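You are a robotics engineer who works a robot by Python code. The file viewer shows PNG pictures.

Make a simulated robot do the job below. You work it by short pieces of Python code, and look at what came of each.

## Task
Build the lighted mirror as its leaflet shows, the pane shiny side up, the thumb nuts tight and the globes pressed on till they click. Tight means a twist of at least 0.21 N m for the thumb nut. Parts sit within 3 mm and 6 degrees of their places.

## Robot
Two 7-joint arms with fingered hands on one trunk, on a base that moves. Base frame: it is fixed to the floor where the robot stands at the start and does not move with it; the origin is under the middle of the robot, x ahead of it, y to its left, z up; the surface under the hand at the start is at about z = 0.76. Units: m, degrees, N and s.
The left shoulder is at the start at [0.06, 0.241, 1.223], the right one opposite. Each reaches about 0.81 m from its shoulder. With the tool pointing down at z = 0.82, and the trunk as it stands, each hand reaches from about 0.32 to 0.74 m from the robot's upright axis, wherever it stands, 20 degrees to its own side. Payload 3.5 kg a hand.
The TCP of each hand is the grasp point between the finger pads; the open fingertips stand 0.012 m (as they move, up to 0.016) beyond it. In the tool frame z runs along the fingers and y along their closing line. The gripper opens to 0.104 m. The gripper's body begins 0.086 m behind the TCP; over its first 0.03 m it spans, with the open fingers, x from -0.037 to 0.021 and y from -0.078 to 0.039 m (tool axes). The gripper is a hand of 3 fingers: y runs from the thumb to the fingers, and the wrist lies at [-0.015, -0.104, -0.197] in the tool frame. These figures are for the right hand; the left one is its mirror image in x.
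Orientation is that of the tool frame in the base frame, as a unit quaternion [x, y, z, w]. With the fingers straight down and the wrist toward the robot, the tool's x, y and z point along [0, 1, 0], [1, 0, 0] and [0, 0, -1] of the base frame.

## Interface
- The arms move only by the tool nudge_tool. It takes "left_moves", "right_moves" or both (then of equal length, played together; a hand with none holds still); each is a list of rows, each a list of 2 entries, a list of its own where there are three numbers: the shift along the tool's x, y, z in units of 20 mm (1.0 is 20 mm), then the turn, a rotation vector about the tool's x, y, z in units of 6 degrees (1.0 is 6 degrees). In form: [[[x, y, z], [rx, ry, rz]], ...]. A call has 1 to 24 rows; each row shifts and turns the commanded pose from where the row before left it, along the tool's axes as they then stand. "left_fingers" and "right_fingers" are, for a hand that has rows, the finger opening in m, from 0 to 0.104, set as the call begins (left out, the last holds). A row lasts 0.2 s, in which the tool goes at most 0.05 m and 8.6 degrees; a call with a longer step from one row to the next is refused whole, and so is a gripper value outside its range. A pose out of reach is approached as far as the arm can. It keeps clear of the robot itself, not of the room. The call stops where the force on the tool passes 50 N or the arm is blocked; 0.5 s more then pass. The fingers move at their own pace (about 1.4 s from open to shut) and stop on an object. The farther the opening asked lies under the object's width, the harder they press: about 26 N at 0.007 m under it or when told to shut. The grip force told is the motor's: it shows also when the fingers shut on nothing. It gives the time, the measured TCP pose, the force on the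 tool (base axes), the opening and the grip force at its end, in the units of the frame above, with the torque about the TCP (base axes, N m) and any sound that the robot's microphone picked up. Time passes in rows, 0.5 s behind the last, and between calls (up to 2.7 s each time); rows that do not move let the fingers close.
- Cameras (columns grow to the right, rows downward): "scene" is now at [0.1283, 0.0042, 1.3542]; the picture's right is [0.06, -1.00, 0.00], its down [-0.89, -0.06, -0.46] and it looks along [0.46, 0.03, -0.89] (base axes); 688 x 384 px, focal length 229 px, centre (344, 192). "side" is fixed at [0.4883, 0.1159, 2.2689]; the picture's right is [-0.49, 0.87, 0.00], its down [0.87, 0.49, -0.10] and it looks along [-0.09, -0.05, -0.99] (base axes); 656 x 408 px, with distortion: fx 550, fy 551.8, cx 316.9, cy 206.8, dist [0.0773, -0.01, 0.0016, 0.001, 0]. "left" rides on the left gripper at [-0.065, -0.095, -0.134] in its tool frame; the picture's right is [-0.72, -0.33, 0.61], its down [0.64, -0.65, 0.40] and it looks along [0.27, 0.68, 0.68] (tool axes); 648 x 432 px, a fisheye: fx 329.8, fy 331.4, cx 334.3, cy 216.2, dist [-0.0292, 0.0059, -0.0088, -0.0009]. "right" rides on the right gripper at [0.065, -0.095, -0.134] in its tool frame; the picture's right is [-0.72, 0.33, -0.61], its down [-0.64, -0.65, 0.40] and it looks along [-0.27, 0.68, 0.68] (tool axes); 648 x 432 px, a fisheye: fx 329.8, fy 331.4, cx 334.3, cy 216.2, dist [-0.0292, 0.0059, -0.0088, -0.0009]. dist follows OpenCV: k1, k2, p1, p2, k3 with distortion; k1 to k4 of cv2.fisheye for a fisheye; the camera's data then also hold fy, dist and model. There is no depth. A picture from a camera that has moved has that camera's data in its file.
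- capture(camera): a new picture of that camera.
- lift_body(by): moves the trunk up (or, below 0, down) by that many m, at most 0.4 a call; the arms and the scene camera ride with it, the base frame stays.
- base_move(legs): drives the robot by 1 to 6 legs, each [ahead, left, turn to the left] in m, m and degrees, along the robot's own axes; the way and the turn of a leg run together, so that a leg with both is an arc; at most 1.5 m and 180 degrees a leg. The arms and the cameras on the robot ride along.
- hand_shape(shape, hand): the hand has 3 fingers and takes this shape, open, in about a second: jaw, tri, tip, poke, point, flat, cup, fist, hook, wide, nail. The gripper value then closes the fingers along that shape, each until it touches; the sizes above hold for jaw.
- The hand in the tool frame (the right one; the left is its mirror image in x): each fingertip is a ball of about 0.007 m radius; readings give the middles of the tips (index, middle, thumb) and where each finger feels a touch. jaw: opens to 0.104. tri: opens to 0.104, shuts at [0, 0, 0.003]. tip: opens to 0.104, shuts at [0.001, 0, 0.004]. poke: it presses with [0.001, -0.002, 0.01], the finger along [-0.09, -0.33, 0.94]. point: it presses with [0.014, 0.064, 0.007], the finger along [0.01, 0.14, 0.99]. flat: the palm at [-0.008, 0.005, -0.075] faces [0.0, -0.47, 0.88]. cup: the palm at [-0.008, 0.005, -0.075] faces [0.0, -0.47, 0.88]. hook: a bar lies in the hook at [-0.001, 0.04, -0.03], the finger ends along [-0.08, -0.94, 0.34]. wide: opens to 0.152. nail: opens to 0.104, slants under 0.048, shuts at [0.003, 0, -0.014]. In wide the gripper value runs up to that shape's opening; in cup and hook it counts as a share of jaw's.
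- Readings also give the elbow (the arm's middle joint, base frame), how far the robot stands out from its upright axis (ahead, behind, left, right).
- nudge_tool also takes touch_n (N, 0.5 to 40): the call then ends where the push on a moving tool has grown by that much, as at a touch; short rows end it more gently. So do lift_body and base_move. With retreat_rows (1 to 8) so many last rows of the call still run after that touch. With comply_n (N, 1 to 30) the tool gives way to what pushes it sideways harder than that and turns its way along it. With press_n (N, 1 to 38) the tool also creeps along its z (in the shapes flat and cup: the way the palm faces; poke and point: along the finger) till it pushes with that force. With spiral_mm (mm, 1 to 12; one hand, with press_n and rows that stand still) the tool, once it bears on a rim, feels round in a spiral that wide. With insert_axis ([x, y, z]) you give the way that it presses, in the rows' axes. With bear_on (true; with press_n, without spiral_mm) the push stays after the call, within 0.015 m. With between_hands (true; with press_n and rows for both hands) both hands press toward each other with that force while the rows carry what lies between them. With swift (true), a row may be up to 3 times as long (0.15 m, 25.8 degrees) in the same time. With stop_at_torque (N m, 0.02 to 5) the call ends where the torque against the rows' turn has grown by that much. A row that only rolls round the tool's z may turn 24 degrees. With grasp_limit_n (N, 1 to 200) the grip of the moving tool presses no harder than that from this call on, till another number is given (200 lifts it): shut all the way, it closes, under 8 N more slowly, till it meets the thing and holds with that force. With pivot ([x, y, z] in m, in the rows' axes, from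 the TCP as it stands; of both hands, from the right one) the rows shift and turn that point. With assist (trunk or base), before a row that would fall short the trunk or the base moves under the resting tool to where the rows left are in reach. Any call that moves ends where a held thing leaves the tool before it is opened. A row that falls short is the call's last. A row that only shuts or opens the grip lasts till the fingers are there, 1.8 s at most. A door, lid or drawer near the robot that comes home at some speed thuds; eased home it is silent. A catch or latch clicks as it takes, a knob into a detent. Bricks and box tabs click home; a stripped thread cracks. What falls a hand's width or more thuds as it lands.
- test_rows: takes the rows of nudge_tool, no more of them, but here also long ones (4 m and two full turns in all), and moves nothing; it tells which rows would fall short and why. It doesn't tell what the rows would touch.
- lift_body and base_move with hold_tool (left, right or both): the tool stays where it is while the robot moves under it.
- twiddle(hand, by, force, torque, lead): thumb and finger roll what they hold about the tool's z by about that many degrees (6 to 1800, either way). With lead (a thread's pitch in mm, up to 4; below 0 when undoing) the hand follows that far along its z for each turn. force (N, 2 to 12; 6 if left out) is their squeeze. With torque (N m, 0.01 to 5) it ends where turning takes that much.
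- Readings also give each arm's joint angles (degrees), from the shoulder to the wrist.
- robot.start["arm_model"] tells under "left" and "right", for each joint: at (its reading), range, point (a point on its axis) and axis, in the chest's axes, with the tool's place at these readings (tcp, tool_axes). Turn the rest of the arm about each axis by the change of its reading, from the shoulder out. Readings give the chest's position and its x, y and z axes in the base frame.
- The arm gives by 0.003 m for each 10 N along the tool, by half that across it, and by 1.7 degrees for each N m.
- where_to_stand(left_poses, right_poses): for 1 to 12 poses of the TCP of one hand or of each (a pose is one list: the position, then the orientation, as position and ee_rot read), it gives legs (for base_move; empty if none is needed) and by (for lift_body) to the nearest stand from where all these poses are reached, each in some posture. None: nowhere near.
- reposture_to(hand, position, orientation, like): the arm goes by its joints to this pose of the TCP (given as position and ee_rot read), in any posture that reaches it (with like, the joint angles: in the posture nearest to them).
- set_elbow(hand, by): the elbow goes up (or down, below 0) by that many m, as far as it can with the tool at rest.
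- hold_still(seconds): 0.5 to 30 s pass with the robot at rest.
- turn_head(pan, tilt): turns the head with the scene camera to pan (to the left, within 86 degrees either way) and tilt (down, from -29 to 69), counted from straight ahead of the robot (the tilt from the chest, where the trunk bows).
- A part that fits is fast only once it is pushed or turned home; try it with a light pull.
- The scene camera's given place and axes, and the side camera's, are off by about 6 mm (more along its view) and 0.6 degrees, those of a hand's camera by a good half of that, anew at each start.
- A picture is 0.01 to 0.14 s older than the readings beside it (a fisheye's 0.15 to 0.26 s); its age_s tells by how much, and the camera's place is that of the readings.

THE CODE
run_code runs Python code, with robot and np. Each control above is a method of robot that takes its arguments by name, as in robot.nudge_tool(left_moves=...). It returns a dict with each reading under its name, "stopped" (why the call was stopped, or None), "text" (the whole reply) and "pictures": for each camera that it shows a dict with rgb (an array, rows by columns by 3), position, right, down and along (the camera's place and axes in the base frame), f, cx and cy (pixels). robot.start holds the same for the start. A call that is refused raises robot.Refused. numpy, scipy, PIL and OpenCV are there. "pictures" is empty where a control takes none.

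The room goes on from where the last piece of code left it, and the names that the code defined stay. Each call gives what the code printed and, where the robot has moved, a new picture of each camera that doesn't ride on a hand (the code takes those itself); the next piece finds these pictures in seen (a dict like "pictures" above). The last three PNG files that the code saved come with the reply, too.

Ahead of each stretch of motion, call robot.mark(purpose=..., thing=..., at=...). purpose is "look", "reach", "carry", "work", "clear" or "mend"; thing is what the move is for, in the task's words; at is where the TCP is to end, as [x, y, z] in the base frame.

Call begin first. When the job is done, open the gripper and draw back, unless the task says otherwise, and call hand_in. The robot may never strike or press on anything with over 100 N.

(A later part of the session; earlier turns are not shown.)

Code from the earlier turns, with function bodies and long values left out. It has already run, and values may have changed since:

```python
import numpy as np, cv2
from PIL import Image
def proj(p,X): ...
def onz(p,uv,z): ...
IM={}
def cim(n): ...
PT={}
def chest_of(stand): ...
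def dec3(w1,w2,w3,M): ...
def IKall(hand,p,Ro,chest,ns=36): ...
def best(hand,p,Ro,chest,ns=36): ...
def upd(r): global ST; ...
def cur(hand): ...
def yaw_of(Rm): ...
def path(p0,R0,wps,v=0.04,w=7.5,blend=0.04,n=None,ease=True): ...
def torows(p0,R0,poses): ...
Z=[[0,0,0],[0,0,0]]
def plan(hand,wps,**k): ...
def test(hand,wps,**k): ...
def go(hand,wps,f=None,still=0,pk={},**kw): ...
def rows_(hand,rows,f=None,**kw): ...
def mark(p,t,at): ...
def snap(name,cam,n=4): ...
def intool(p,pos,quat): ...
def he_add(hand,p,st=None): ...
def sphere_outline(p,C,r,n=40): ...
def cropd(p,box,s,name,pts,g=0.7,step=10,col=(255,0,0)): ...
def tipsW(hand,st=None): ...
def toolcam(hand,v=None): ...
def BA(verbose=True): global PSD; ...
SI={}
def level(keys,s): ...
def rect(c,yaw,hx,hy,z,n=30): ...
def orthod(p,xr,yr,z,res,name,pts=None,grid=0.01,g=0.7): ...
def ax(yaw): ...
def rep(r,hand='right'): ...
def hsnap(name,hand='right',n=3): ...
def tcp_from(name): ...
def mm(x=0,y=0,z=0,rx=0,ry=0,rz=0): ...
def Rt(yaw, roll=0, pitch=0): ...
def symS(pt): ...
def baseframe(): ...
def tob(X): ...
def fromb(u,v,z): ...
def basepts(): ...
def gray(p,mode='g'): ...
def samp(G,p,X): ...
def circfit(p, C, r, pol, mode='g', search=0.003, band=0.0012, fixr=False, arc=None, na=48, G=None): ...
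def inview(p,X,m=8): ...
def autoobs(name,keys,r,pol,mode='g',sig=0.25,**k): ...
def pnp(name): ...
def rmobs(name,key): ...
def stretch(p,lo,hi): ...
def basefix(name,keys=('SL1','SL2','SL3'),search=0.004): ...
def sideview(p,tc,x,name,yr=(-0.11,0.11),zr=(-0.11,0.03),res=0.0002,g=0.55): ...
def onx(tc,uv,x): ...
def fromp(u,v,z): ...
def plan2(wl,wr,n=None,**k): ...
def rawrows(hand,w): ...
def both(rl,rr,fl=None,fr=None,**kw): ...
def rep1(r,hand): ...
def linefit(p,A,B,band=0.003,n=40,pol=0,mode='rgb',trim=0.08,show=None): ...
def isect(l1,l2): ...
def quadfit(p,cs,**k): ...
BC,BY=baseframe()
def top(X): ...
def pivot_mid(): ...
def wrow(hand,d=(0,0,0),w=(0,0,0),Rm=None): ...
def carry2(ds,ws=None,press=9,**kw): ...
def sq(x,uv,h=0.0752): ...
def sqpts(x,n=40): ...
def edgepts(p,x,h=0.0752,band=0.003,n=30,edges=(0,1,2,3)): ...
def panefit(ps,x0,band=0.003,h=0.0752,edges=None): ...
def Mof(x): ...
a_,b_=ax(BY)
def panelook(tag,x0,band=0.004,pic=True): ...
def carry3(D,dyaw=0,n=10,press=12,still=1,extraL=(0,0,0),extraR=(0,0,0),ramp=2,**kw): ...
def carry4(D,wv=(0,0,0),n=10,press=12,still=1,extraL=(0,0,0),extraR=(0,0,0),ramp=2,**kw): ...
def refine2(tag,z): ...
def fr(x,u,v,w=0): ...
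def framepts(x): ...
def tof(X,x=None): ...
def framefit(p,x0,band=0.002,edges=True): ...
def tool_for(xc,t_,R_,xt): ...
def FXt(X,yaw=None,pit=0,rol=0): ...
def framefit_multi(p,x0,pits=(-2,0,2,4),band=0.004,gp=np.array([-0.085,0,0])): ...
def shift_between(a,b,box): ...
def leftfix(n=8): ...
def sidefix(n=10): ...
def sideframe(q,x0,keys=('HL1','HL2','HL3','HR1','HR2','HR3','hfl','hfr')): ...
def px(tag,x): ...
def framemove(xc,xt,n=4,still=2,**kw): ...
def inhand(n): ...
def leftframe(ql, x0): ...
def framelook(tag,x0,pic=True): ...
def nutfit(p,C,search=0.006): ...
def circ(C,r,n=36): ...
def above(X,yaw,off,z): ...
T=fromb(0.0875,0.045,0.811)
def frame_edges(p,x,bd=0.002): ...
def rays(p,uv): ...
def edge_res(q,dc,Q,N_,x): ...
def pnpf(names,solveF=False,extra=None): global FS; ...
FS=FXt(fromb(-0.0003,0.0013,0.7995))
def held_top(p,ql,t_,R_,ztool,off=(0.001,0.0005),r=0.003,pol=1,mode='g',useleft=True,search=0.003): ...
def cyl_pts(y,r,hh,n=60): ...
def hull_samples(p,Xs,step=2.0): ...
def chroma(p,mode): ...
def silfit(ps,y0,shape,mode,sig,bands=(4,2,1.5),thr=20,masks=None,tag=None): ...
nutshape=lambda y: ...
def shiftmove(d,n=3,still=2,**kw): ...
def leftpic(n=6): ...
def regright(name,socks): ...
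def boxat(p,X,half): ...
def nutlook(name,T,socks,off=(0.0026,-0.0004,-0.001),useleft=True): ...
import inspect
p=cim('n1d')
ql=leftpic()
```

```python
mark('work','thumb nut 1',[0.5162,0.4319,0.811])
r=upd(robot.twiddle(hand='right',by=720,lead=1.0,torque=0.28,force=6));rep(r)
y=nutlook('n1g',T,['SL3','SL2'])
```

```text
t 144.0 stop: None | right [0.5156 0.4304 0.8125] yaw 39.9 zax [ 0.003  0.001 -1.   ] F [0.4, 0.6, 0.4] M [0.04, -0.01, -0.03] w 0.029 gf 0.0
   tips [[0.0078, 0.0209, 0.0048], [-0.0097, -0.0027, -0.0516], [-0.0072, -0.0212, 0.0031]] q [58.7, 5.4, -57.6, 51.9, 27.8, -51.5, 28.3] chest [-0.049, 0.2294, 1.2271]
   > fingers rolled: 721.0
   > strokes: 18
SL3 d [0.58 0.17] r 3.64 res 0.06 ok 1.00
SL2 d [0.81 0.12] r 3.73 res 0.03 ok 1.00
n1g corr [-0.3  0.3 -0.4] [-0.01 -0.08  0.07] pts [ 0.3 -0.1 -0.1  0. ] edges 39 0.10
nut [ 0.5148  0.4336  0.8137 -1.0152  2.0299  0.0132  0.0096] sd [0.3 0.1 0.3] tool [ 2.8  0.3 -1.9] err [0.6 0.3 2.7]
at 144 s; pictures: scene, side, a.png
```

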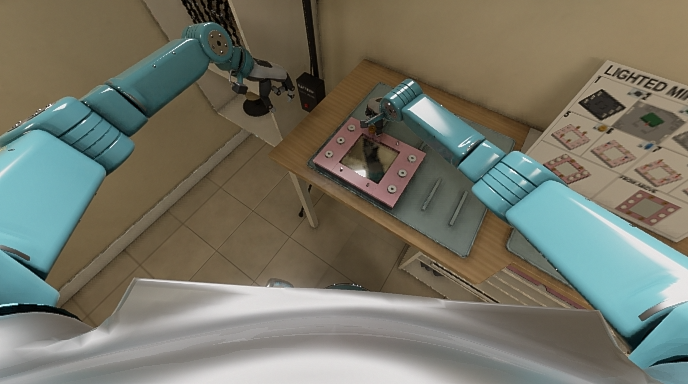

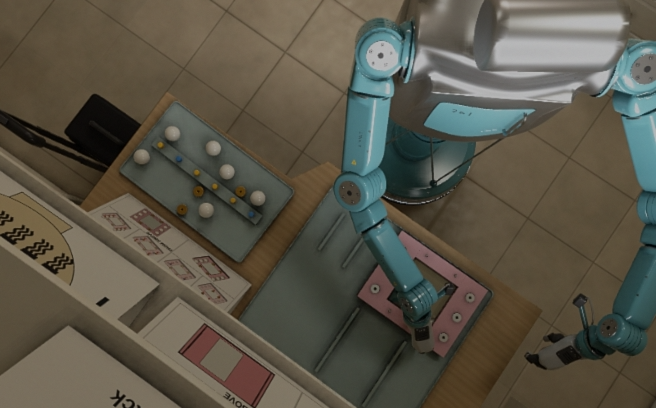

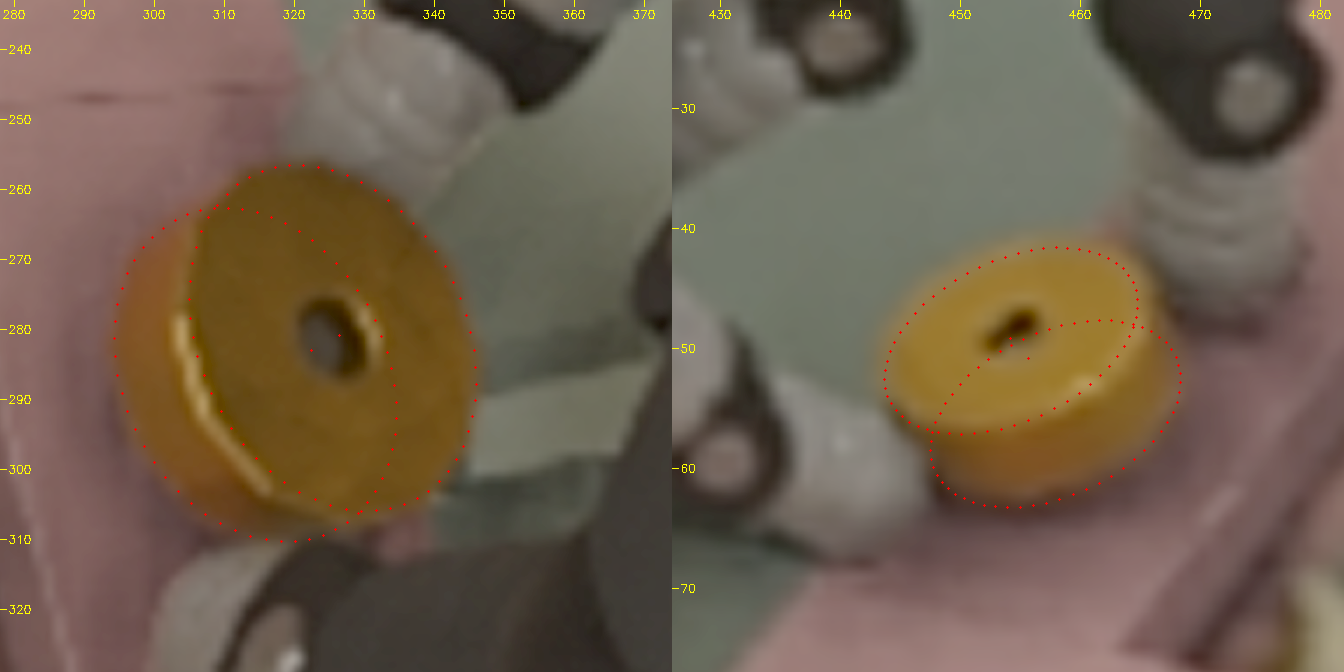

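```python
r=upd(robot.twiddle(hand='right',by=1080,lead=0.5,torque=0.28,force=6));rep(r)
y=nutlook('n1h',T,['SL3','SL2'])
```

```text
t 207.2 stop: None | right [0.5087 0.427  0.81  ] yaw 10.1 zax [-0.003 -0.003 -1.   ] F [-0.3, -1.0, 0.3] M [0.0, -0.02, 0.01] w 0.0548 gf 0.1
   tips [[-0.0002, 0.0343, 0.0039], [-0.0083, -0.0038, -0.0464], [0.0001, -0.0355, 0.0028]] q [53.6, -5.4, -45.0, 49.2, -2.0, -67.2, 57.2] chest [-0.049, 0.2294, 1.2273]
   > left_mean force: [0.14, 0.01, -0.09]
   > right_mean force: [-0.42, -1.07, 1.79]
   > fingers rolled: 611.0
   > strokes: 16
SL3 d [-0.22 -0.43] r 3.77 res 0.05 ok 1.00
SL2 d [ 0.01 -0.56] r 3.81 res 0.03 ok 1.00
n1h corr [ 1.1 -0.6 -0.6] [-0.14 -0.32  0.07] pts [-0.1 -0.2  0.  -0.4] edges 70 0.37
nut [ 0.5134  0.4323  0.8127  3.0066 -0.4999  0.0129  0.0093] sd [0.5 0.4 0.5] tool [ 3.   7.  -2.9] err [-0.8 -1.   1.7]
at 207 s; pictures: scene, side, a.png
```

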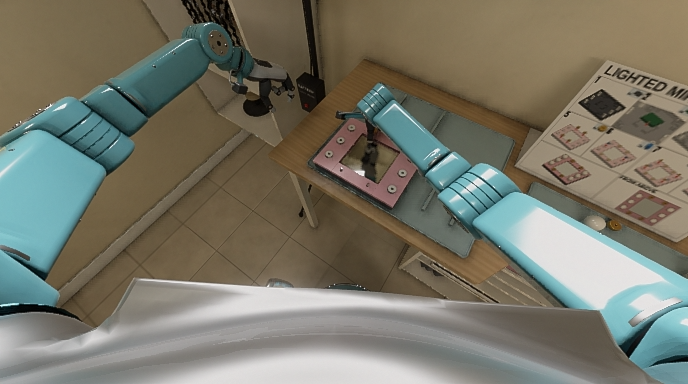

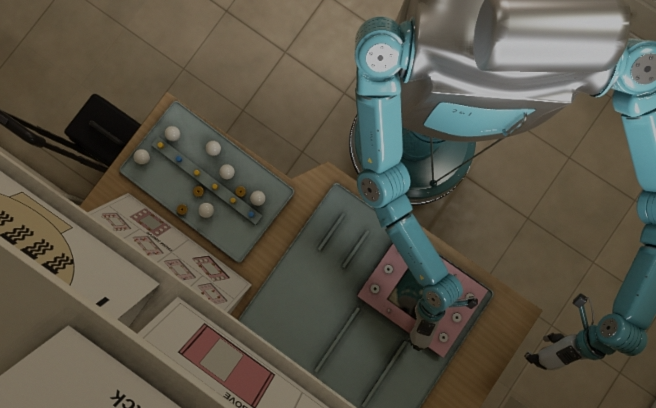

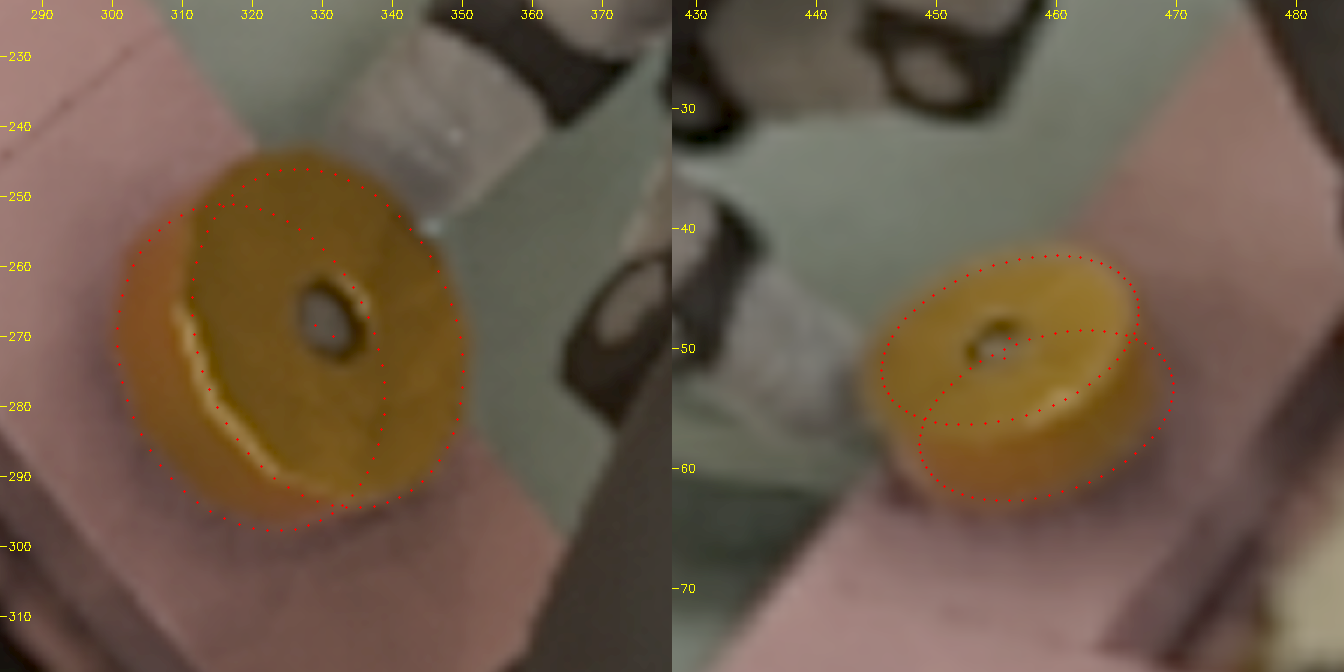

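```python
print(r['text']);print([k for k in r.keys()])
```

```text
time_s: 207.2
left_position: [0.4021, 0.6774, 0.8996]
left_ee_rot: [0.82, 0.572, -0.001, -0.001]
left_force: [-0.3, 0.4, 0.4]
left_mean force: [0.14, 0.01, -0.09]
left_moment: [-0.02, 0.01, 0.02]
left_grip_width: 0.0395
left_gripper_force: 0.0
left_shape: tip
left_fingertips: [[-0.0012, 0.0282, 0.0049], [0.0083, -0.0037, -0.0472], [-0.0014, -0.0291, 0.0022]]
left_joint angles: [70.7, 33.3, -64.9, 59.6, 83.1, -54.1, -28.1]
left_elbow: [0.0364, 0.6896, 1.1196]
right_position: [0.5087, 0.427, 0.81]
right_ee_rot: [0.642, 0.767, -0.002, 0.0]
right_force: [-0.3, -1.0, 0.3]
right_mean force: [-0.42, -1.07, 1.79]
right_moment: [0.0, -0.02, 0.01]
right_grip_width: 0.0548
right_gripper_force: 0.1
right_shape: tip
right_fingertips: [[-0.0002, 0.0343, 0.0039], [-0.0083, -0.0038, -0.0464], [0.0001, -0.0355, 0.0028]]
right_joint angles: [53.6, -5.4, -45.0, 49.2, -2.0, -67.2, 57.2]
right_elbow: [0.2618, 0.1593, 1.0345]
trunk travel left (down, up): [-0.321, 0.434]
robot x, y, heading: [-0.0863, 0.2121, 24.8]
stands out: [0.684, 0.24, 0.456, 0.3]
chest position: [-0.049, 0.2294, 1.2273]
chest axes: [[0.9044, 0.4118, -0.1115], [-0.4144, 0.9101, 0.0], [0.1015, 0.0462, 0.9938]]
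head pan, tilt: [3.7, 62.8]
fingers rolled: 611.0
strokes: 16
['stopped', 'text', 'time_s', 'left_position', 'left_ee_rot', 'left_force', 'left_mean force', 'left_moment', 'left_grip_width', 'left_gripper_force', 'left_shape', 'left_fingertips', 'left_joint angles', 'left_elbow', 'right_position', 'right_ee_rot', 'right_force', 'right_mean force', 'right_moment', 'right_grip_width', 'right_gripper_force', 'right_shape', 'right_fingertips', 'right_joint angles', 'right_elbow', 'trunk travel left (down, up)', 'robot x, y, heading', 'stands out', 'chest position', 'chest axes', 'head pan, tilt', 'fingers rolled', 'strokes', 'pictures']
at 207 s; pictures: none, as the robot has not moved
```

```python
mark('work','thumb nut 1',[0.516,0.4315,0.812])
r=go('right',[(np.array([0.5160,0.4315,0.8125]),52)],f=0.036,still=2)
p=regright('n1i',['SL3','SL2']);t_,R_=tcp_from('n1i')
o=circfit(p,np.array([0.5146,0.4336,0.812]),0.013,-1,mode='y',search=0.002,band=0.001,arc=None);print(o)
print('nut in tool',np.round(R_.T@(np.array([0.5146,0.4336,0.812])-t_)*1e3,1))
cropd(p,boxat(p,T,80),5,'a.png',proj(p,circ(np.array([0.5146,0.4336,0.812]),0.013)));
```

```text
t 209.3 stop: None | right [0.514  0.4319 0.811 ] yaw 52.2 zax [-0.001 -0.002 -1.   ] F [-0.6, 0.6, 0.2] M [0.02, -0.02, -0.04] w 0.0374 gf 0.0
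   tips [[0.0005, 0.0246, 0.0036], [-0.0083, -0.0038, -0.0464], [0.0, -0.0263, 0.0029]] q [57.2, 3.9, -49.1, 48.8, 34.8, -49.7, 5.2] chest [-0.0492, 0.2294, 1.2275]
   > left_mean force: [0.03, -0.13, -0.23]
   > right_mean force: [0.22, 0.12, 0.59]
SL3 d [-0.09 -1.84] r 3.57 res 0.05 ok 1.00
SL2 d [ 0.33 -2.11] r 3.63 res 0.06 ok 1.00
n1i corr [ 0.  -0.8 -0.3] [ 0.18 -0.09  0.35] pts [0.2 0.1 0.  0.2] edges 43 0.34
(array([0.51425083, 0.43341404, 0.812     ]), np.float64(0.013925251911007245), 0.00015397169261763006, np.float64(1.0))
nut in tool [-0.4  0.3 -0.1]
at 209 s; pictures: scene, side, a.png
```

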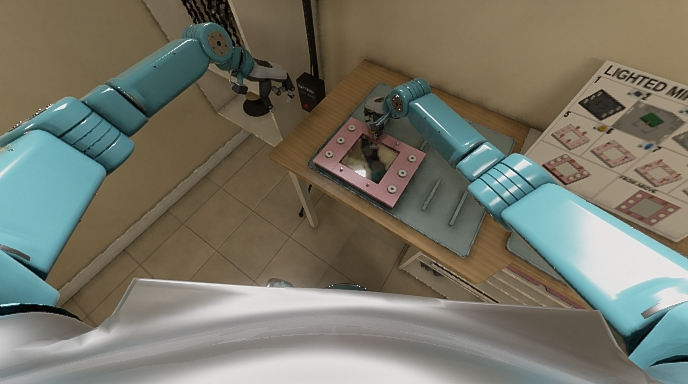

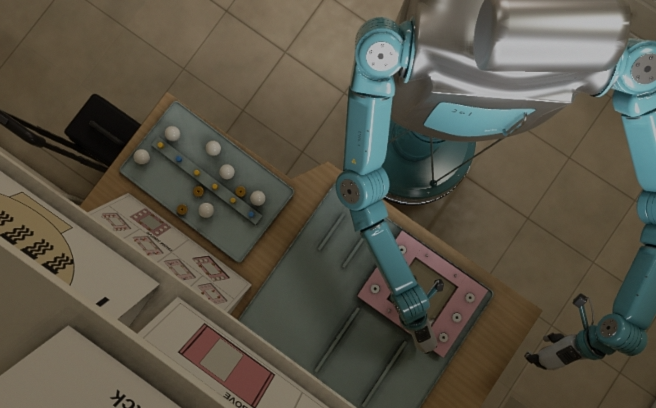

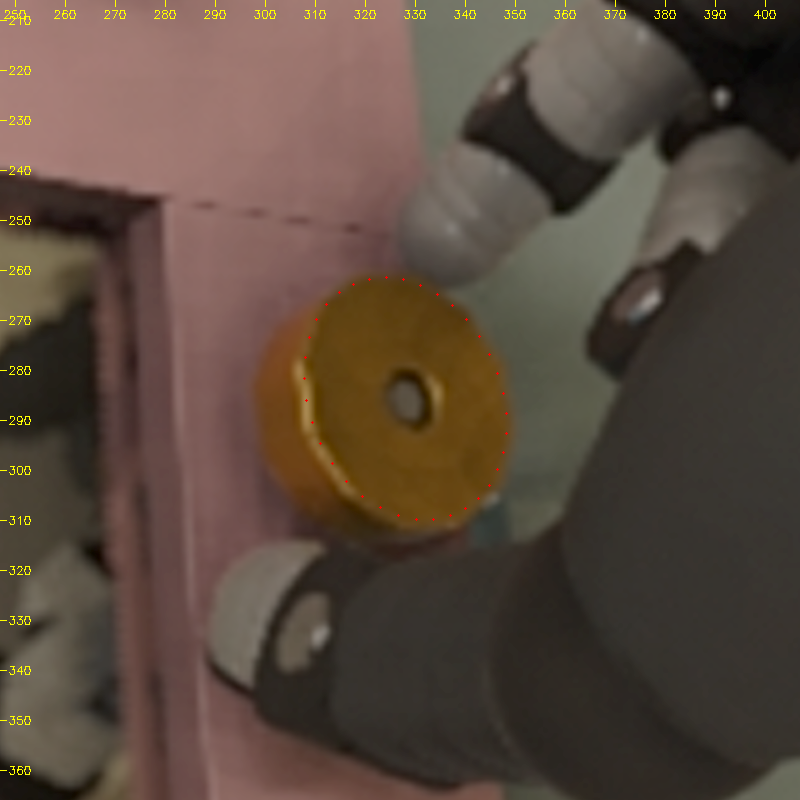

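```python
r=rows_('right',[mm(-1.2,0.2,0,0,0,0),mm(-1.2,0.2,0,0,0,0)])
r=rows_('right',[Z]*4,f=0.0,grasp_limit_n=200)
```

```text
t 210.5 stop: None | right [0.5176 0.4329 0.812 ] yaw 52.2 zax [ 0.  0. -1.] F [-0.3, 0.0, 2.4] M [0.03, 0.0, 0.04] w 0.037 gf 0.1
   tips [[0.0003, 0.0249, 0.0044], [-0.0083, -0.0038, -0.0464], [0.0, -0.0263, 0.0029]] q [57.5, 3.8, -48.9, 47.8, 35.2, -49.2, 4.4] chest [-0.0493, 0.2293, 1.2275]
   > right_touch: [[0.0031, 0.0271, 0.0118], -, -]
t 211.8 stop: None | right [0.5184 0.4316 0.8117] yaw 51.9 zax [ 0.007  0.002 -1.   ] F [6.0, 0.4, 2.1] M [0.11, -0.06, 0.06] w 0.0196 gf 26.4
   tips [[-0.0004, 0.0152, 0.0043], [-0.0089, -0.0037, -0.0502], [-0.0021, -0.0171, 0.0023]] q [57.4, 3.9, -48.9, 47.9, 35.1, -49.1, 4.4] chest [-0.0487, 0.2292, 1.2275]
   > left_mean force: [-0.13, -0.03, -0.09]
   > right_mean force: [0.78, 0.42, 2.55]
   > right_touch: [[0.0009, 0.0129, 0.0051], -, [0.0001, -0.013, 0.0018]]
at 212 s; pictures: scene, side
```

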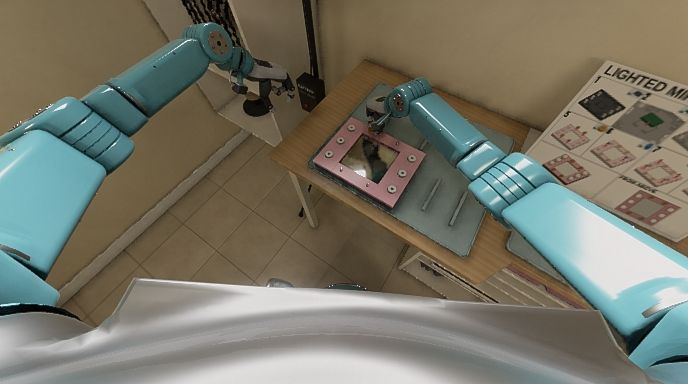

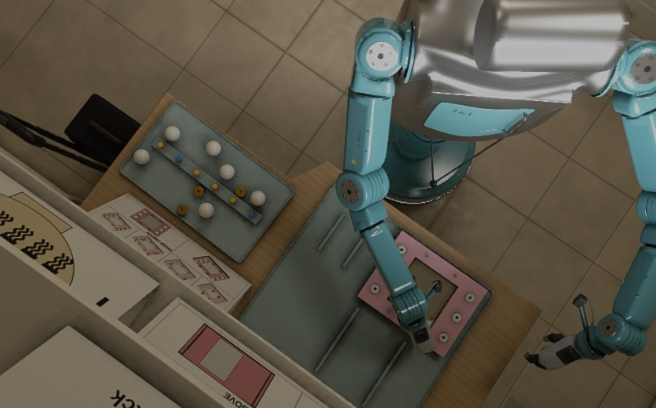

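```python
r=rows_('right',[mm(0,0,0,0,0,1.5)]*20+[Z]*2,stop_at_torque=0.24)
```

```text
t 216.9 stop: stopped in row 18 (right hand): the held thing left the tool; the commanded pose is now the measured one | right [0.5197 0.427  0.8105] yaw 28.5 zax [ 0.    -0.012 -1.   ] F [1.9, -1.6, 2.1] M [0.02, 0.0, -0.03] w 0.0014 gf 25.7
   tips [[0.0026, 0.0021, 0.0022], [-0.009, -0.003, -0.0537], [-0.0011, -0.0051, 0.0008]] q [55.1, 0.4, -47.9, 50.9, 12.3, -57.8, 37.3] chest [-0.0491, 0.2293, 1.2275]
   > stopped in row 18 (right hand): the held thing left the tool; the commanded pose is now the measured one
at 217 s; pictures: scene, side
```

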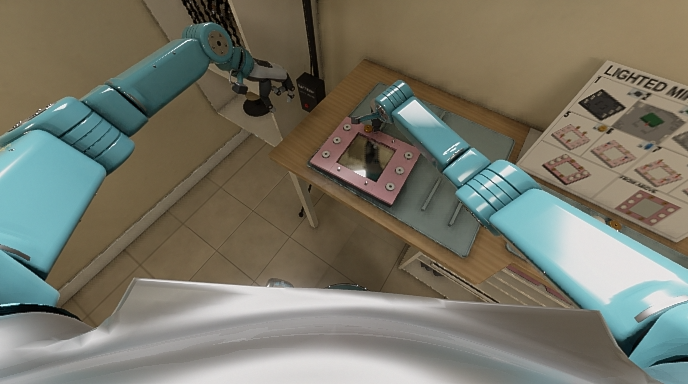

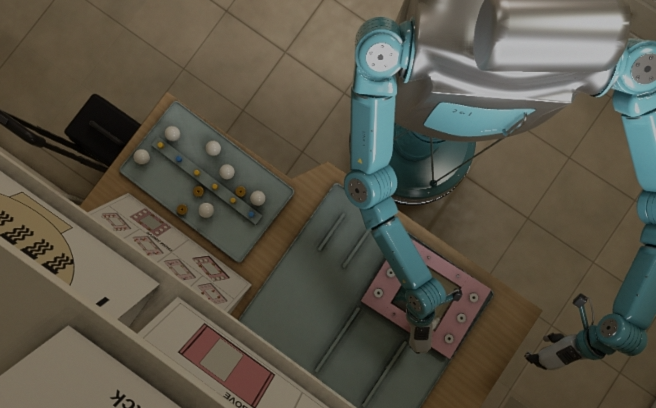

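```python
p=hsnap('m1',n=5);ql=leftpic()
Image.fromarray(cv2.resize(stretch(p['rgb']) if False else p['rgb'].astype(np.uint8),None,fx=2,fy=2,interpolation=cv2.INTER_CUBIC)).save('a.png')
pts=np.array([PT[k] for k in ['SL1','SL2','SL3','SR1','SR2','SR3','Tfl','Tfr','Tnl','Tnr']])
cropd(ql,(380,0,648,260),4,'b.png',proj(ql,pts))
sp=sidefix();print(type(sp))
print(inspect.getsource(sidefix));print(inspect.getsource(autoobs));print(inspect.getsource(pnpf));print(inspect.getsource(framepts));print(FS)
```

```text
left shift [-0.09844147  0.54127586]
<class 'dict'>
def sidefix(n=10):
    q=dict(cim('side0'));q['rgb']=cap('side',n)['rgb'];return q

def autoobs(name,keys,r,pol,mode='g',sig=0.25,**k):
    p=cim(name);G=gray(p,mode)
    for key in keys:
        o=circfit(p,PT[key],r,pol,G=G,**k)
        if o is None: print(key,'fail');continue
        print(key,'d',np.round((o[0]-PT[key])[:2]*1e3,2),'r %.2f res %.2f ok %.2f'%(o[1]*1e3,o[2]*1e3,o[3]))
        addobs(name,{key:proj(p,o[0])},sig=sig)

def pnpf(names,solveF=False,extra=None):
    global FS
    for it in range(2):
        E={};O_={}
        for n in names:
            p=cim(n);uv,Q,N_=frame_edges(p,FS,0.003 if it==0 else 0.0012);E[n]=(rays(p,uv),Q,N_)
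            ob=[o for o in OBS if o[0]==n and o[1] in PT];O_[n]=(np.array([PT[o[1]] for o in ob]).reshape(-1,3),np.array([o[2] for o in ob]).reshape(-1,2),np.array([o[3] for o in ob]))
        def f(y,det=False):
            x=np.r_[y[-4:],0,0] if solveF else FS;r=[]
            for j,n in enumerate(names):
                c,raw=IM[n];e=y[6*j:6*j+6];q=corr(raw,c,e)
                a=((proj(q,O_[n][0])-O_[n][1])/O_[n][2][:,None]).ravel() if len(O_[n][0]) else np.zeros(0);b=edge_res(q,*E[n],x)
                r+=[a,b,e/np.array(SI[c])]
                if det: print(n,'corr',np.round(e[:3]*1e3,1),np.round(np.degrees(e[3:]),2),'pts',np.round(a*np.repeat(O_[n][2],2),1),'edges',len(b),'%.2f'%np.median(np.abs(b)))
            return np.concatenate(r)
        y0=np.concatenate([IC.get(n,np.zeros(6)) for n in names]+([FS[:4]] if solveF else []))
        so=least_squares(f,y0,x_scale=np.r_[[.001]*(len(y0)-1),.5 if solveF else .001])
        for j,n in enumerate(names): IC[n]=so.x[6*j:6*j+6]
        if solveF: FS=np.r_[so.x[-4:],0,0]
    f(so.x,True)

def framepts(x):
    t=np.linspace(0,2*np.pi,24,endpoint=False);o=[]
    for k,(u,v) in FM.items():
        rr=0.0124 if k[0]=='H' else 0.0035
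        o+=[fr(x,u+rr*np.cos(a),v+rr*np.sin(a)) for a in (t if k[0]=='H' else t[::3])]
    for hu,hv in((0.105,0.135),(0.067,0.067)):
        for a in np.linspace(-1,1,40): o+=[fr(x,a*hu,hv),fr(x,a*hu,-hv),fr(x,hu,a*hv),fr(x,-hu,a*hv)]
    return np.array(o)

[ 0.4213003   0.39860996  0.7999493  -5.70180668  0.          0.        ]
at 217 s; pictures: a.png, b.png
```

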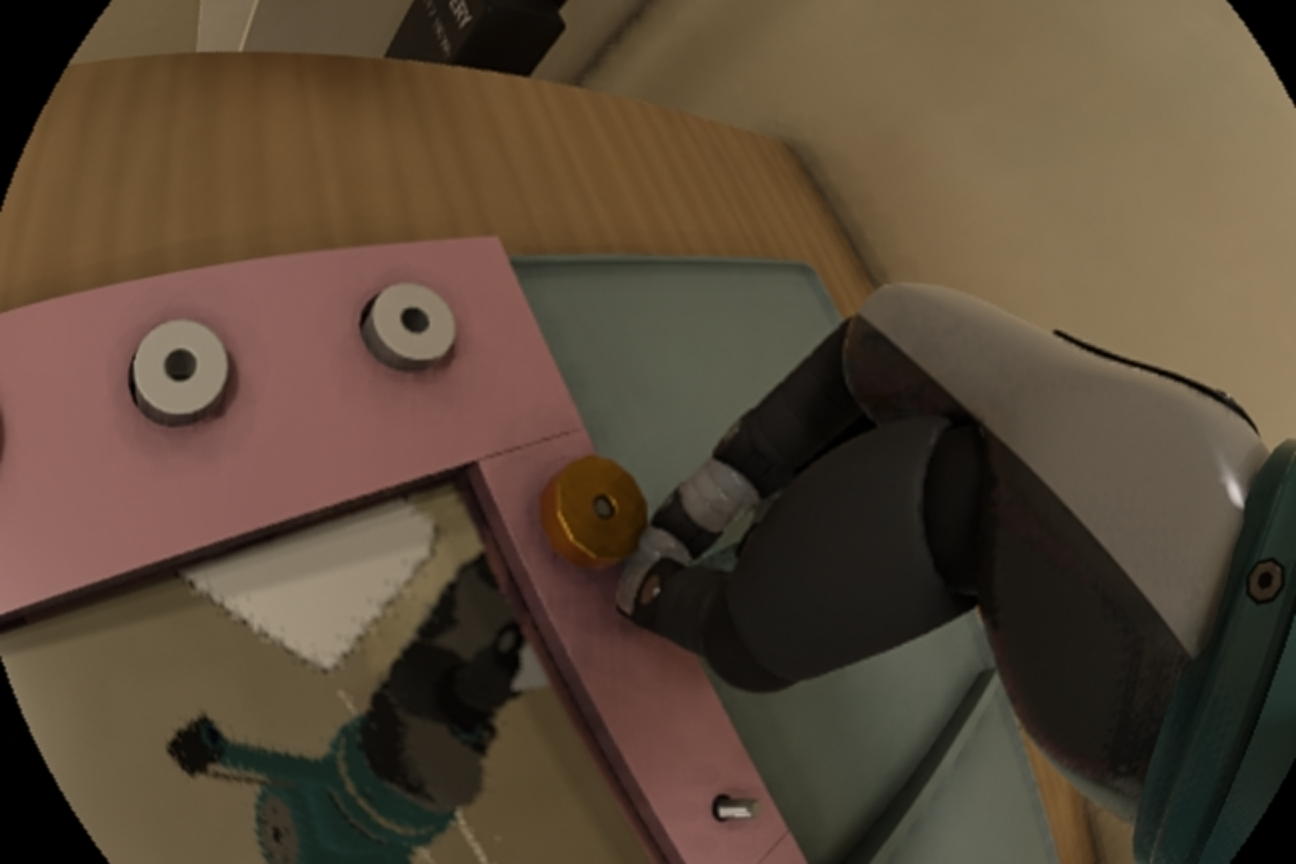

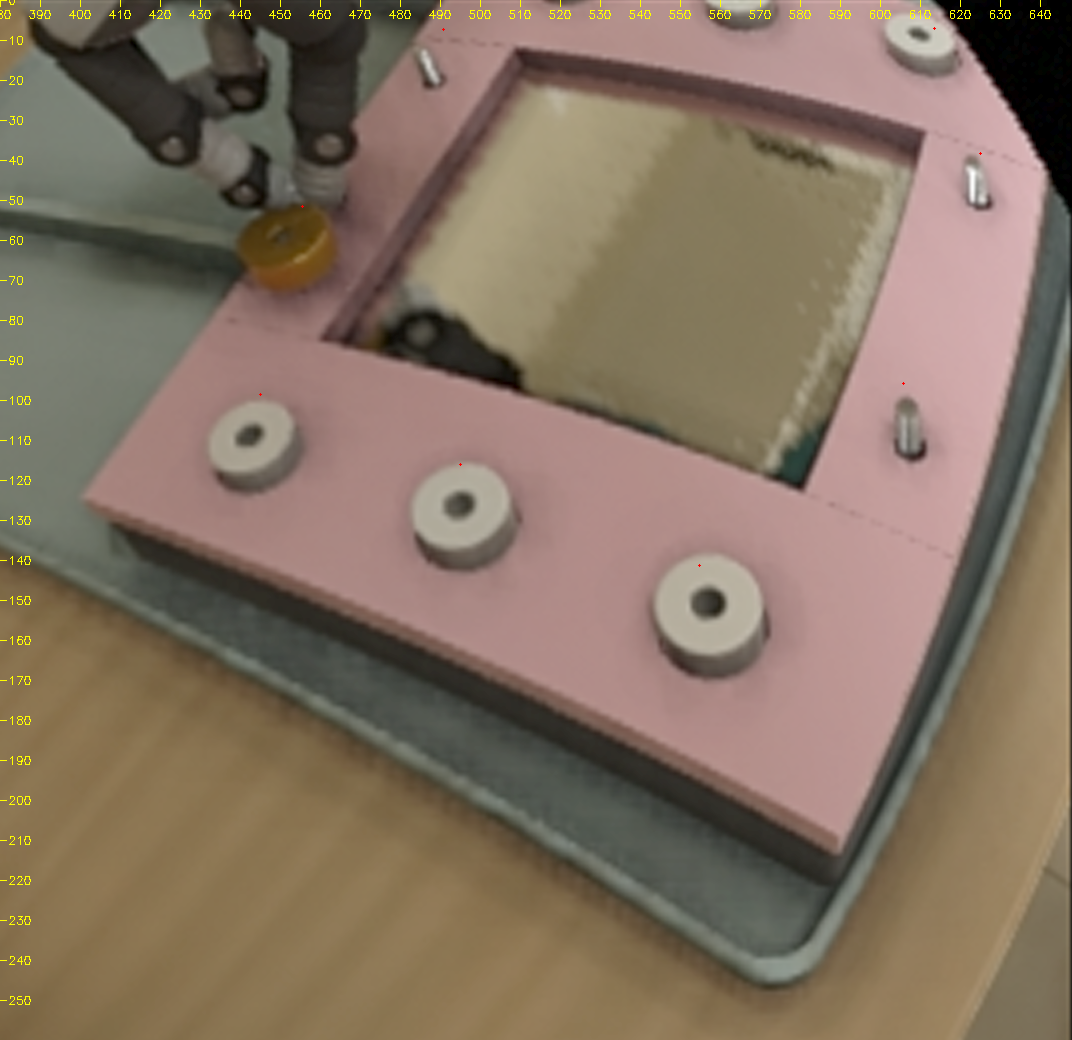

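```python
print(list(IM.keys()));print(SI);print({k:np.round(tob(v),4) for k,v in PT.items() if k[0] in 'ST'})
```

```text
['scene0', 'side0', 'left0', 'right0', 'right1', 'scene1', 'side1', 'right2', 'right3', 'scene3', 'side3', 'right4', 'right5', 'right6', 'scene6', 'side6', 'left6', 'right7', 'right8', 'right9', 'right10', 'right11', 'right12', 'left13', 'right13', 'left14', 'right14', 'left15', 'right15', 'left16', 'right16', 'side16', 'scene16', 'left17', 'right17', 'left18', 'right18', 'left19', 'right19', 'left20', 'right20', 'left21', 'right21', 'left22', 'right22', 'left23', 'right23', 'right24', 'left24', 'right25', 'right26', 'right27', 'right28', 'left28', 'right29', 'tmp', 'right30', 'right31', 'right32', 'right33', 'n1a', 'n1b', 'n1c', 'left33', 'n1d', 'n1e', 'n1f', 'n1g', 'n1h', 'n1i', 'm1']
{'right': [0.0009, 0.0009, 0.0009, 0.003, 0.003, 0.003], 'left': [0.0009, 0.0009, 0.0009, 0.003, 0.003, 0.003], 'scene': [0.001, 0.001, 0.001, 0.002, 0.002, 0.002], 'right7': [0.0009, 0.0009, 0.0009, 0.003, 0.003, 0.003], 'right6': [0.0009, 0.0009, 0.0009, 0.003, 0.003, 0.003]}
{'SL3': array([0.062 , 0.107 , 0.8061]), 'SL2': array([0.    , 0.107 , 0.8061]), 'SL1': array([-0.062,  0.107,  0.806]), 'SR3': array([ 0.062 , -0.107 ,  0.8061]), 'SR2': array([ 0.    , -0.1071,  0.806 ]), 'SR1': array([-0.062 , -0.1071,  0.8061]), 'Tfl': array([0.0874, 0.045 , 0.8109]), 'Tnl': array([-0.0875,  0.0448,  0.8111]), 'Tnr': array([-0.0875, -0.045 ,  0.811 ]), 'Tfr': array([ 0.0875, -0.0449,  0.811 ])}
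at 217 s; pictures: none, as the robot has not moved
```

```python
LOC={'SL1':(-.062,.107,.806),'SL2':(0,.107,.806),'SL3':(.062,.107,.806),'SR1':(-.062,-.107,.806),'SR2':(0,-.107,.806),'SR3':(.062,-.107,.806),
 'Tfl':(.0875,.045,.811),'Tfr':(.0875,-.045,.811),'Tnl':(-.0875,.045,.811),'Tnr':(-.0875,-.045,.811)}
FOFF=tob(FS[:3])[:2].copy()
def setB(x,y,yaw):
    global BC,BY,FS,a_,b_
    BC=np.array([x,y,BC[2]]);BY=yaw;a_,b_=ax(BY)
    for k,v in LOC.items(): PT[k]=fromb(*v)
    FS=np.r_[fromb(FOFF[0],FOFF[1],FS[2]),yaw,0,0]
def rigid2(L,W):
    L=np.array(L)[:,:2];W=np.array(W)[:,:2];l=L-L.mean(0);w=W-W.mean(0)
    th=np.arctan2((l[:,0]*w[:,1]-l[:,1]*w[:,0]).sum(),(l*w).sum());M=np.array([[np.cos(th),-np.sin(th)],[np.sin(th),np.cos(th)]])
    c=W.mean(0)-M@L.mean(0);return c,np.degrees(th),np.round((W-(L@M.T+c))*1e3,1)
B_old=(BC.copy(),BY)
ql=leftpic();obsL={'SL3':(380+250/4,436/4),'SL2':(380+458/4,505/4),'SL1':(380+708/4,603/4),'SR1':(380+919/4,34/4)}
W=[];L=[]
for k,uv in obsL.items():
    C=onz(ql,np.array(uv),0.806);C=np.array(C).reshape(3);o=circfit(ql,C,0.0037,1,search=0.001);print(k,np.round(C,4),o and np.round(o[0],4),o and round(o[1]*1e3,2));W.append(o[0] if o else C);L.append(LOC[k])
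print(rigid2(L,W))
p=cim('m1');W=[];L=[]
for k,uv in {'SL3':(415/2,320/2),'SL2':(180/2,364/2),'Tfl':(603/2,507/2)}.items():
    C=np.array(onz(p,np.array(uv),LOC[k][2]+(0.001 if k[0]=='T' else 0))).reshape(3);W.append(C);L.append(LOC[k]);print(k,np.round(C,4))
print(rigid2(L,W))
sp=sidefix()
orthod(sp,(0.26,0.6),(0.2,0.62),0.8,0.0005,'a.png');
orthod(cim('right7'),(0.26,0.6),(0.2,0.62),0.785,0.0005,'b.png');orthod(cim('right23'),(0.26,0.6),(0.2,0.62),0.785,0.0005,'c.png');
```

```text
left shift [-0.10328028  0.5307746 ]
SL3 [0.4905 0.5107 0.806 ] [0.4908 0.5107 0.806 ] 3.48
SL2 [0.4289 0.5141 0.806 ] [0.4287 0.514  0.806 ] 3.53
SL1 [0.3665 0.5174 0.806 ] [0.3666 0.5173 0.806 ] 3.58
SR1 [0.3552 0.3024 0.806 ] [0.3552 0.3024 0.806 ] 3.27
(array([0.42298964, 0.40688182]), np.float64(-3.0138914691167407), array([[ 0.2,  0.2],
       [ 0.1,  0.3],
       [-0.1,  0.4],
       [-0.3, -0.9]]))
SL3 [0.4907 0.5104 0.806 ]
SL2 [0.4289 0.5135 0.806 ]
Tfl [0.5133 0.4476 0.812 ]
(array([0.4238047 , 0.40658415]), np.float64(-2.6722952997289524), array([[-0.1, -0.2],
       [ 0.1,  0. ],
       [ 0. ,  0.1]]))
at 217 s; pictures: a.png, b.png, c.png
```

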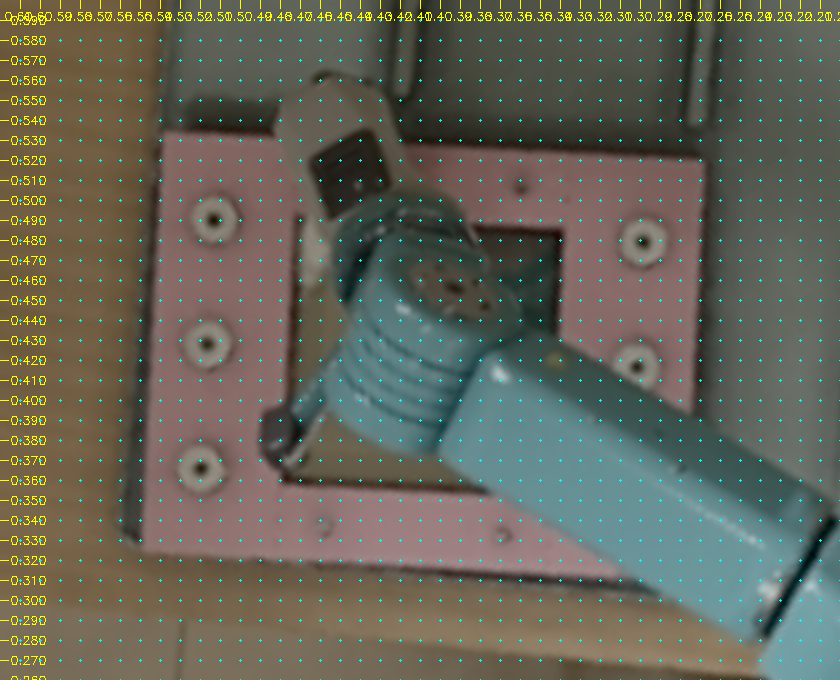

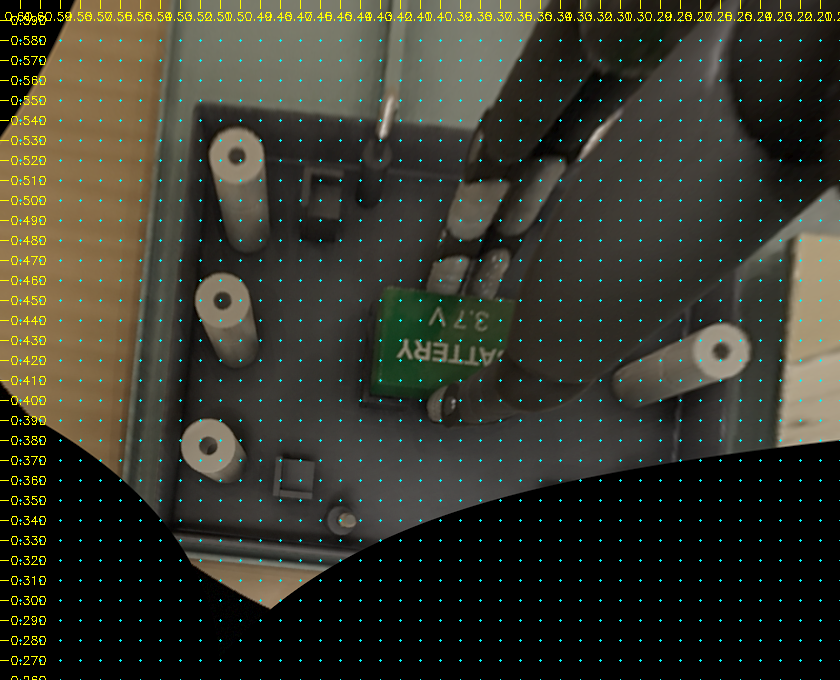

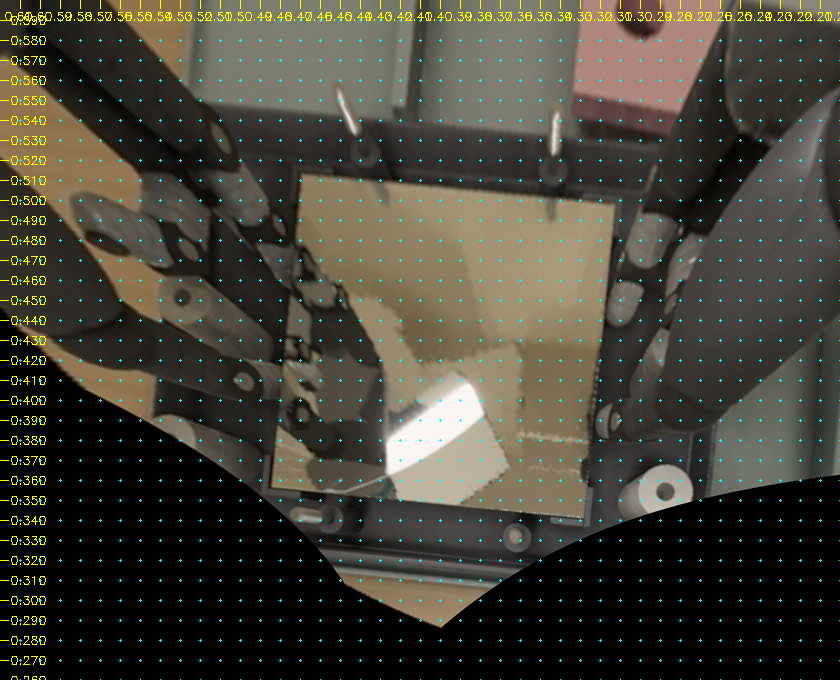

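```python
setB(0.4231,0.4070,-2.97)
print(PT['SL2'],PT['Tfl'])
print({k:[(j['at'],j['range']) for j in v['joints']] if 'joints' in v else list(v.keys()) for k,v in robot.start['arm_model'].items()})
```

```text
[0.428644   0.51385628 0.806     ] [0.51281406 0.44740591 0.811     ]
{'left': ['at', 'range', 'point', 'axis', 'slides', 'tcp', 'tool_axes'], 'right': ['at', 'range', 'point', 'axis', 'slides', 'tcp', 'tool_axes']}
at 217 s; pictures: none, as the robot has not moved
```

```python
print(robot.start['arm_model']['right']['range'],robot.start['arm_model']['left']['range'])
pk_tip=np.array([-0.001,-0.002,0.010])
ch=chest_of((-0.0863,0.2121,24.8,0))
for yw in (-30,-45,-60,-75):
    Rl=Rt(yw,-5.2,-19.3);P=PT['SL2']-Rl@pk_tip
    print(yw,'finger',np.round(Rl@np.array([0.09,-0.33,0.94]),2),'cam',tob(P+Rl@np.array([-0.065,-0.095,-0.134])),'wrist',tob(P+Rl@np.array([0.015,-0.104,-0.197])),'knuckle',tob(P+Rl@np.array([0,0.041,-0.09])))
    b=best('left',P,Rl,ch);print('  ',b and (round(b[0],1),np.round(b[1],0)))
    test('left',[(P+[0,0,0.03],Rl),(P,Rl)])
```

```text
[[-66.0, 170.0], [-23.0, 147.0], [-147.0, 147.0], [2.0, 144.0], [-164.0, 164.0], [-115.0, 115.0], [-172.0, 172.0]] [[-66.0, 170.0], [-23.0, 147.0], [-147.0, 147.0], [2.0, 144.0], [-164.0, 164.0], [-115.0, 115.0], [-172.0, 172.0]]
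-30 finger [-0. -0. -1.] cam [-0.1452  0.1202  0.9165] wrist [-0.1328  0.2091  0.9655] knuckle [0.0116 0.1132 0.9141]
   (np.float64(48.2), array([ 63.,  25., -80.,  60., 115., -24., -53.]))
7 every row is in reach
left fingertips at the last pose, as now bent (base frame): [[0.453, 0.501, 0.821], [0.419, 0.536, 0.858], [0.405, 0.527, 0.804]]
-45 finger [-0.  0. -1.] cam [-0.1368  0.1574  0.9165] wrist [-0.1018  0.24    0.9655] knuckle [0.0129 0.11   0.9141]
   (np.float64(35.9), array([ 60.,  14., -58.,  38., 111., -52., -77.]))
7 every row is in reach
left fingertips at the last pose, as now bent (base frame): [[0.449, 0.495, 0.821], [0.425, 0.538, 0.858], [0.41, 0.533, 0.804]]
-60 finger [-0.  0. -1.] cam [-0.1191  0.1911  0.9165] wrist [-0.064   0.2618  0.9655] knuckle [0.0132 0.1066 0.9141]
   None
9 left hand would fall short: row 7, 8, 9 (row 7: the arm is stretched; short by 0.006 m and 2.0 degrees; the last pose is in reach with the trunk moved by -0.1 m; with assist the robot looks for a place from which the rows are in reach)
left fingertips at the last pose, as now bent (base frame): [[0.444, 0.491, 0.821], [0.432, 0.539, 0.858], [0.416, 0.537, 0.804]]
-75 finger [-0.  0. -1.] cam [-0.0933  0.219   0.9165] wrist [-0.0217  0.2731  0.9655] knuckle [0.0126 0.1032 0.9141]
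   None
11 left hand would fall short: row 7, 8, 9, 10, 11 (row 7: the arm is stretched; short by 0.018 m and 6.0 degrees; the last pose is in reach with the trunk moved by -0.2 m; with assist the robot looks for a place from which the rows are in reach)
left fingertips at the last pose, as now bent (base frame): [[0.438, 0.488, 0.821], [0.438, 0.537, 0.858], [0.422, 0.54, 0.804]]
at 217 s; pictures: scene, side
```

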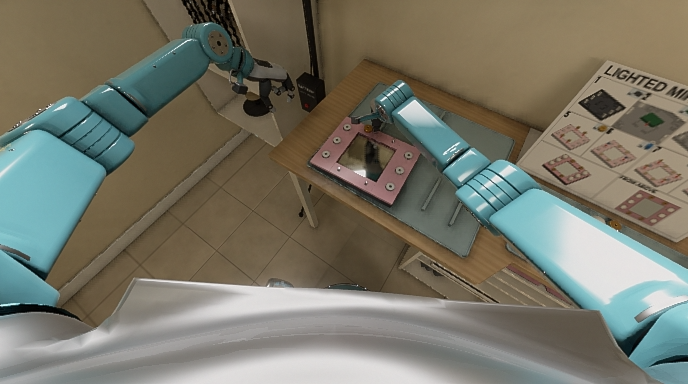

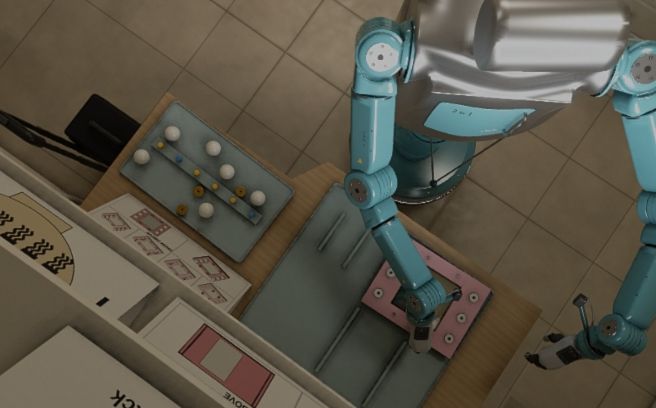

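```python
mark('mend','base of the mirror, to hold it down',PT['SL2'].tolist())
r=upd(robot.hand_shape(shape='poke',hand='left'));rep(r,'left')
```

```text
t 218.5 stop: None | left [0.4022 0.6772 0.8996] yaw -20.2 zax [-0.003  0.    -1.   ] F [-0.3, 0.8, -1.0] M [0.02, 0.01, 0.0] w 0.0 gf 0.0
   tips [[-0.0012, 0.0068, 0.0058], [0.0093, -0.003, -0.0414], [-0.013, 0.0014, -0.0382]] q [70.6, 33.2, -64.8, 59.6, 83.1, -54.1, -28.2] chest [-0.049, 0.2292, 1.2275]
at 219 s; pictures: scene, side
```

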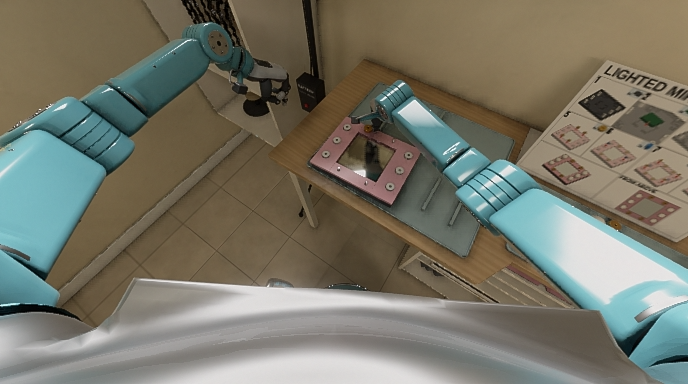

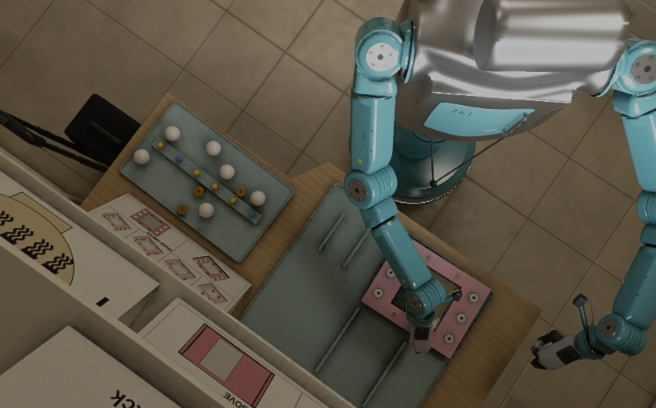

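```python
ball=np.array([-0.0012,0.0068,0.0058])
RL=Rt(-45,-5,-28);PL=PT['SL2']+[0,0,0.006]-RL@ball
pr,Rr=cur('right');Ttop=PT['Tfl'].copy();Ttop[2]=0.812
PR=np.array([Ttop[0]+0.0000,Ttop[1]-0.0008,0.8135])
pl,Rl=cur('left')
wl=path(pl,Rl,[(PL+[-0.005,0.03,0.05],RL),(PL+[0,0,0.010],RL)],v=0.04,blend=0.03)
n=len(wl);print(n)
rl=torows(pl,Rl,wl)
wr=[(pr+[0,0,0.0015],Rr),(pr+[0,0,0.003],Rr),(pr+[0,0,0.003],Rr)]+path(pr+[0,0,0.003],Rr,[(PR,56)],n=n-3)
rr=torows(pr,Rr,wr)
print(robot.test_rows(left_moves=rl,right_moves=rr)['text'])
```

```text
8
every row is in reach
left fingertips at the last pose, as now bent (base frame): [[0.429, 0.514, 0.823], [0.417, 0.545, 0.859], [0.406, 0.526, 0.86]]
right fingertips at the last pose, as now bent (base frame): [[0.511, 0.45, 0.81], [0.518, 0.441, 0.873], [0.511, 0.442, 0.813]]
at 219 s; pictures: scene, side
```

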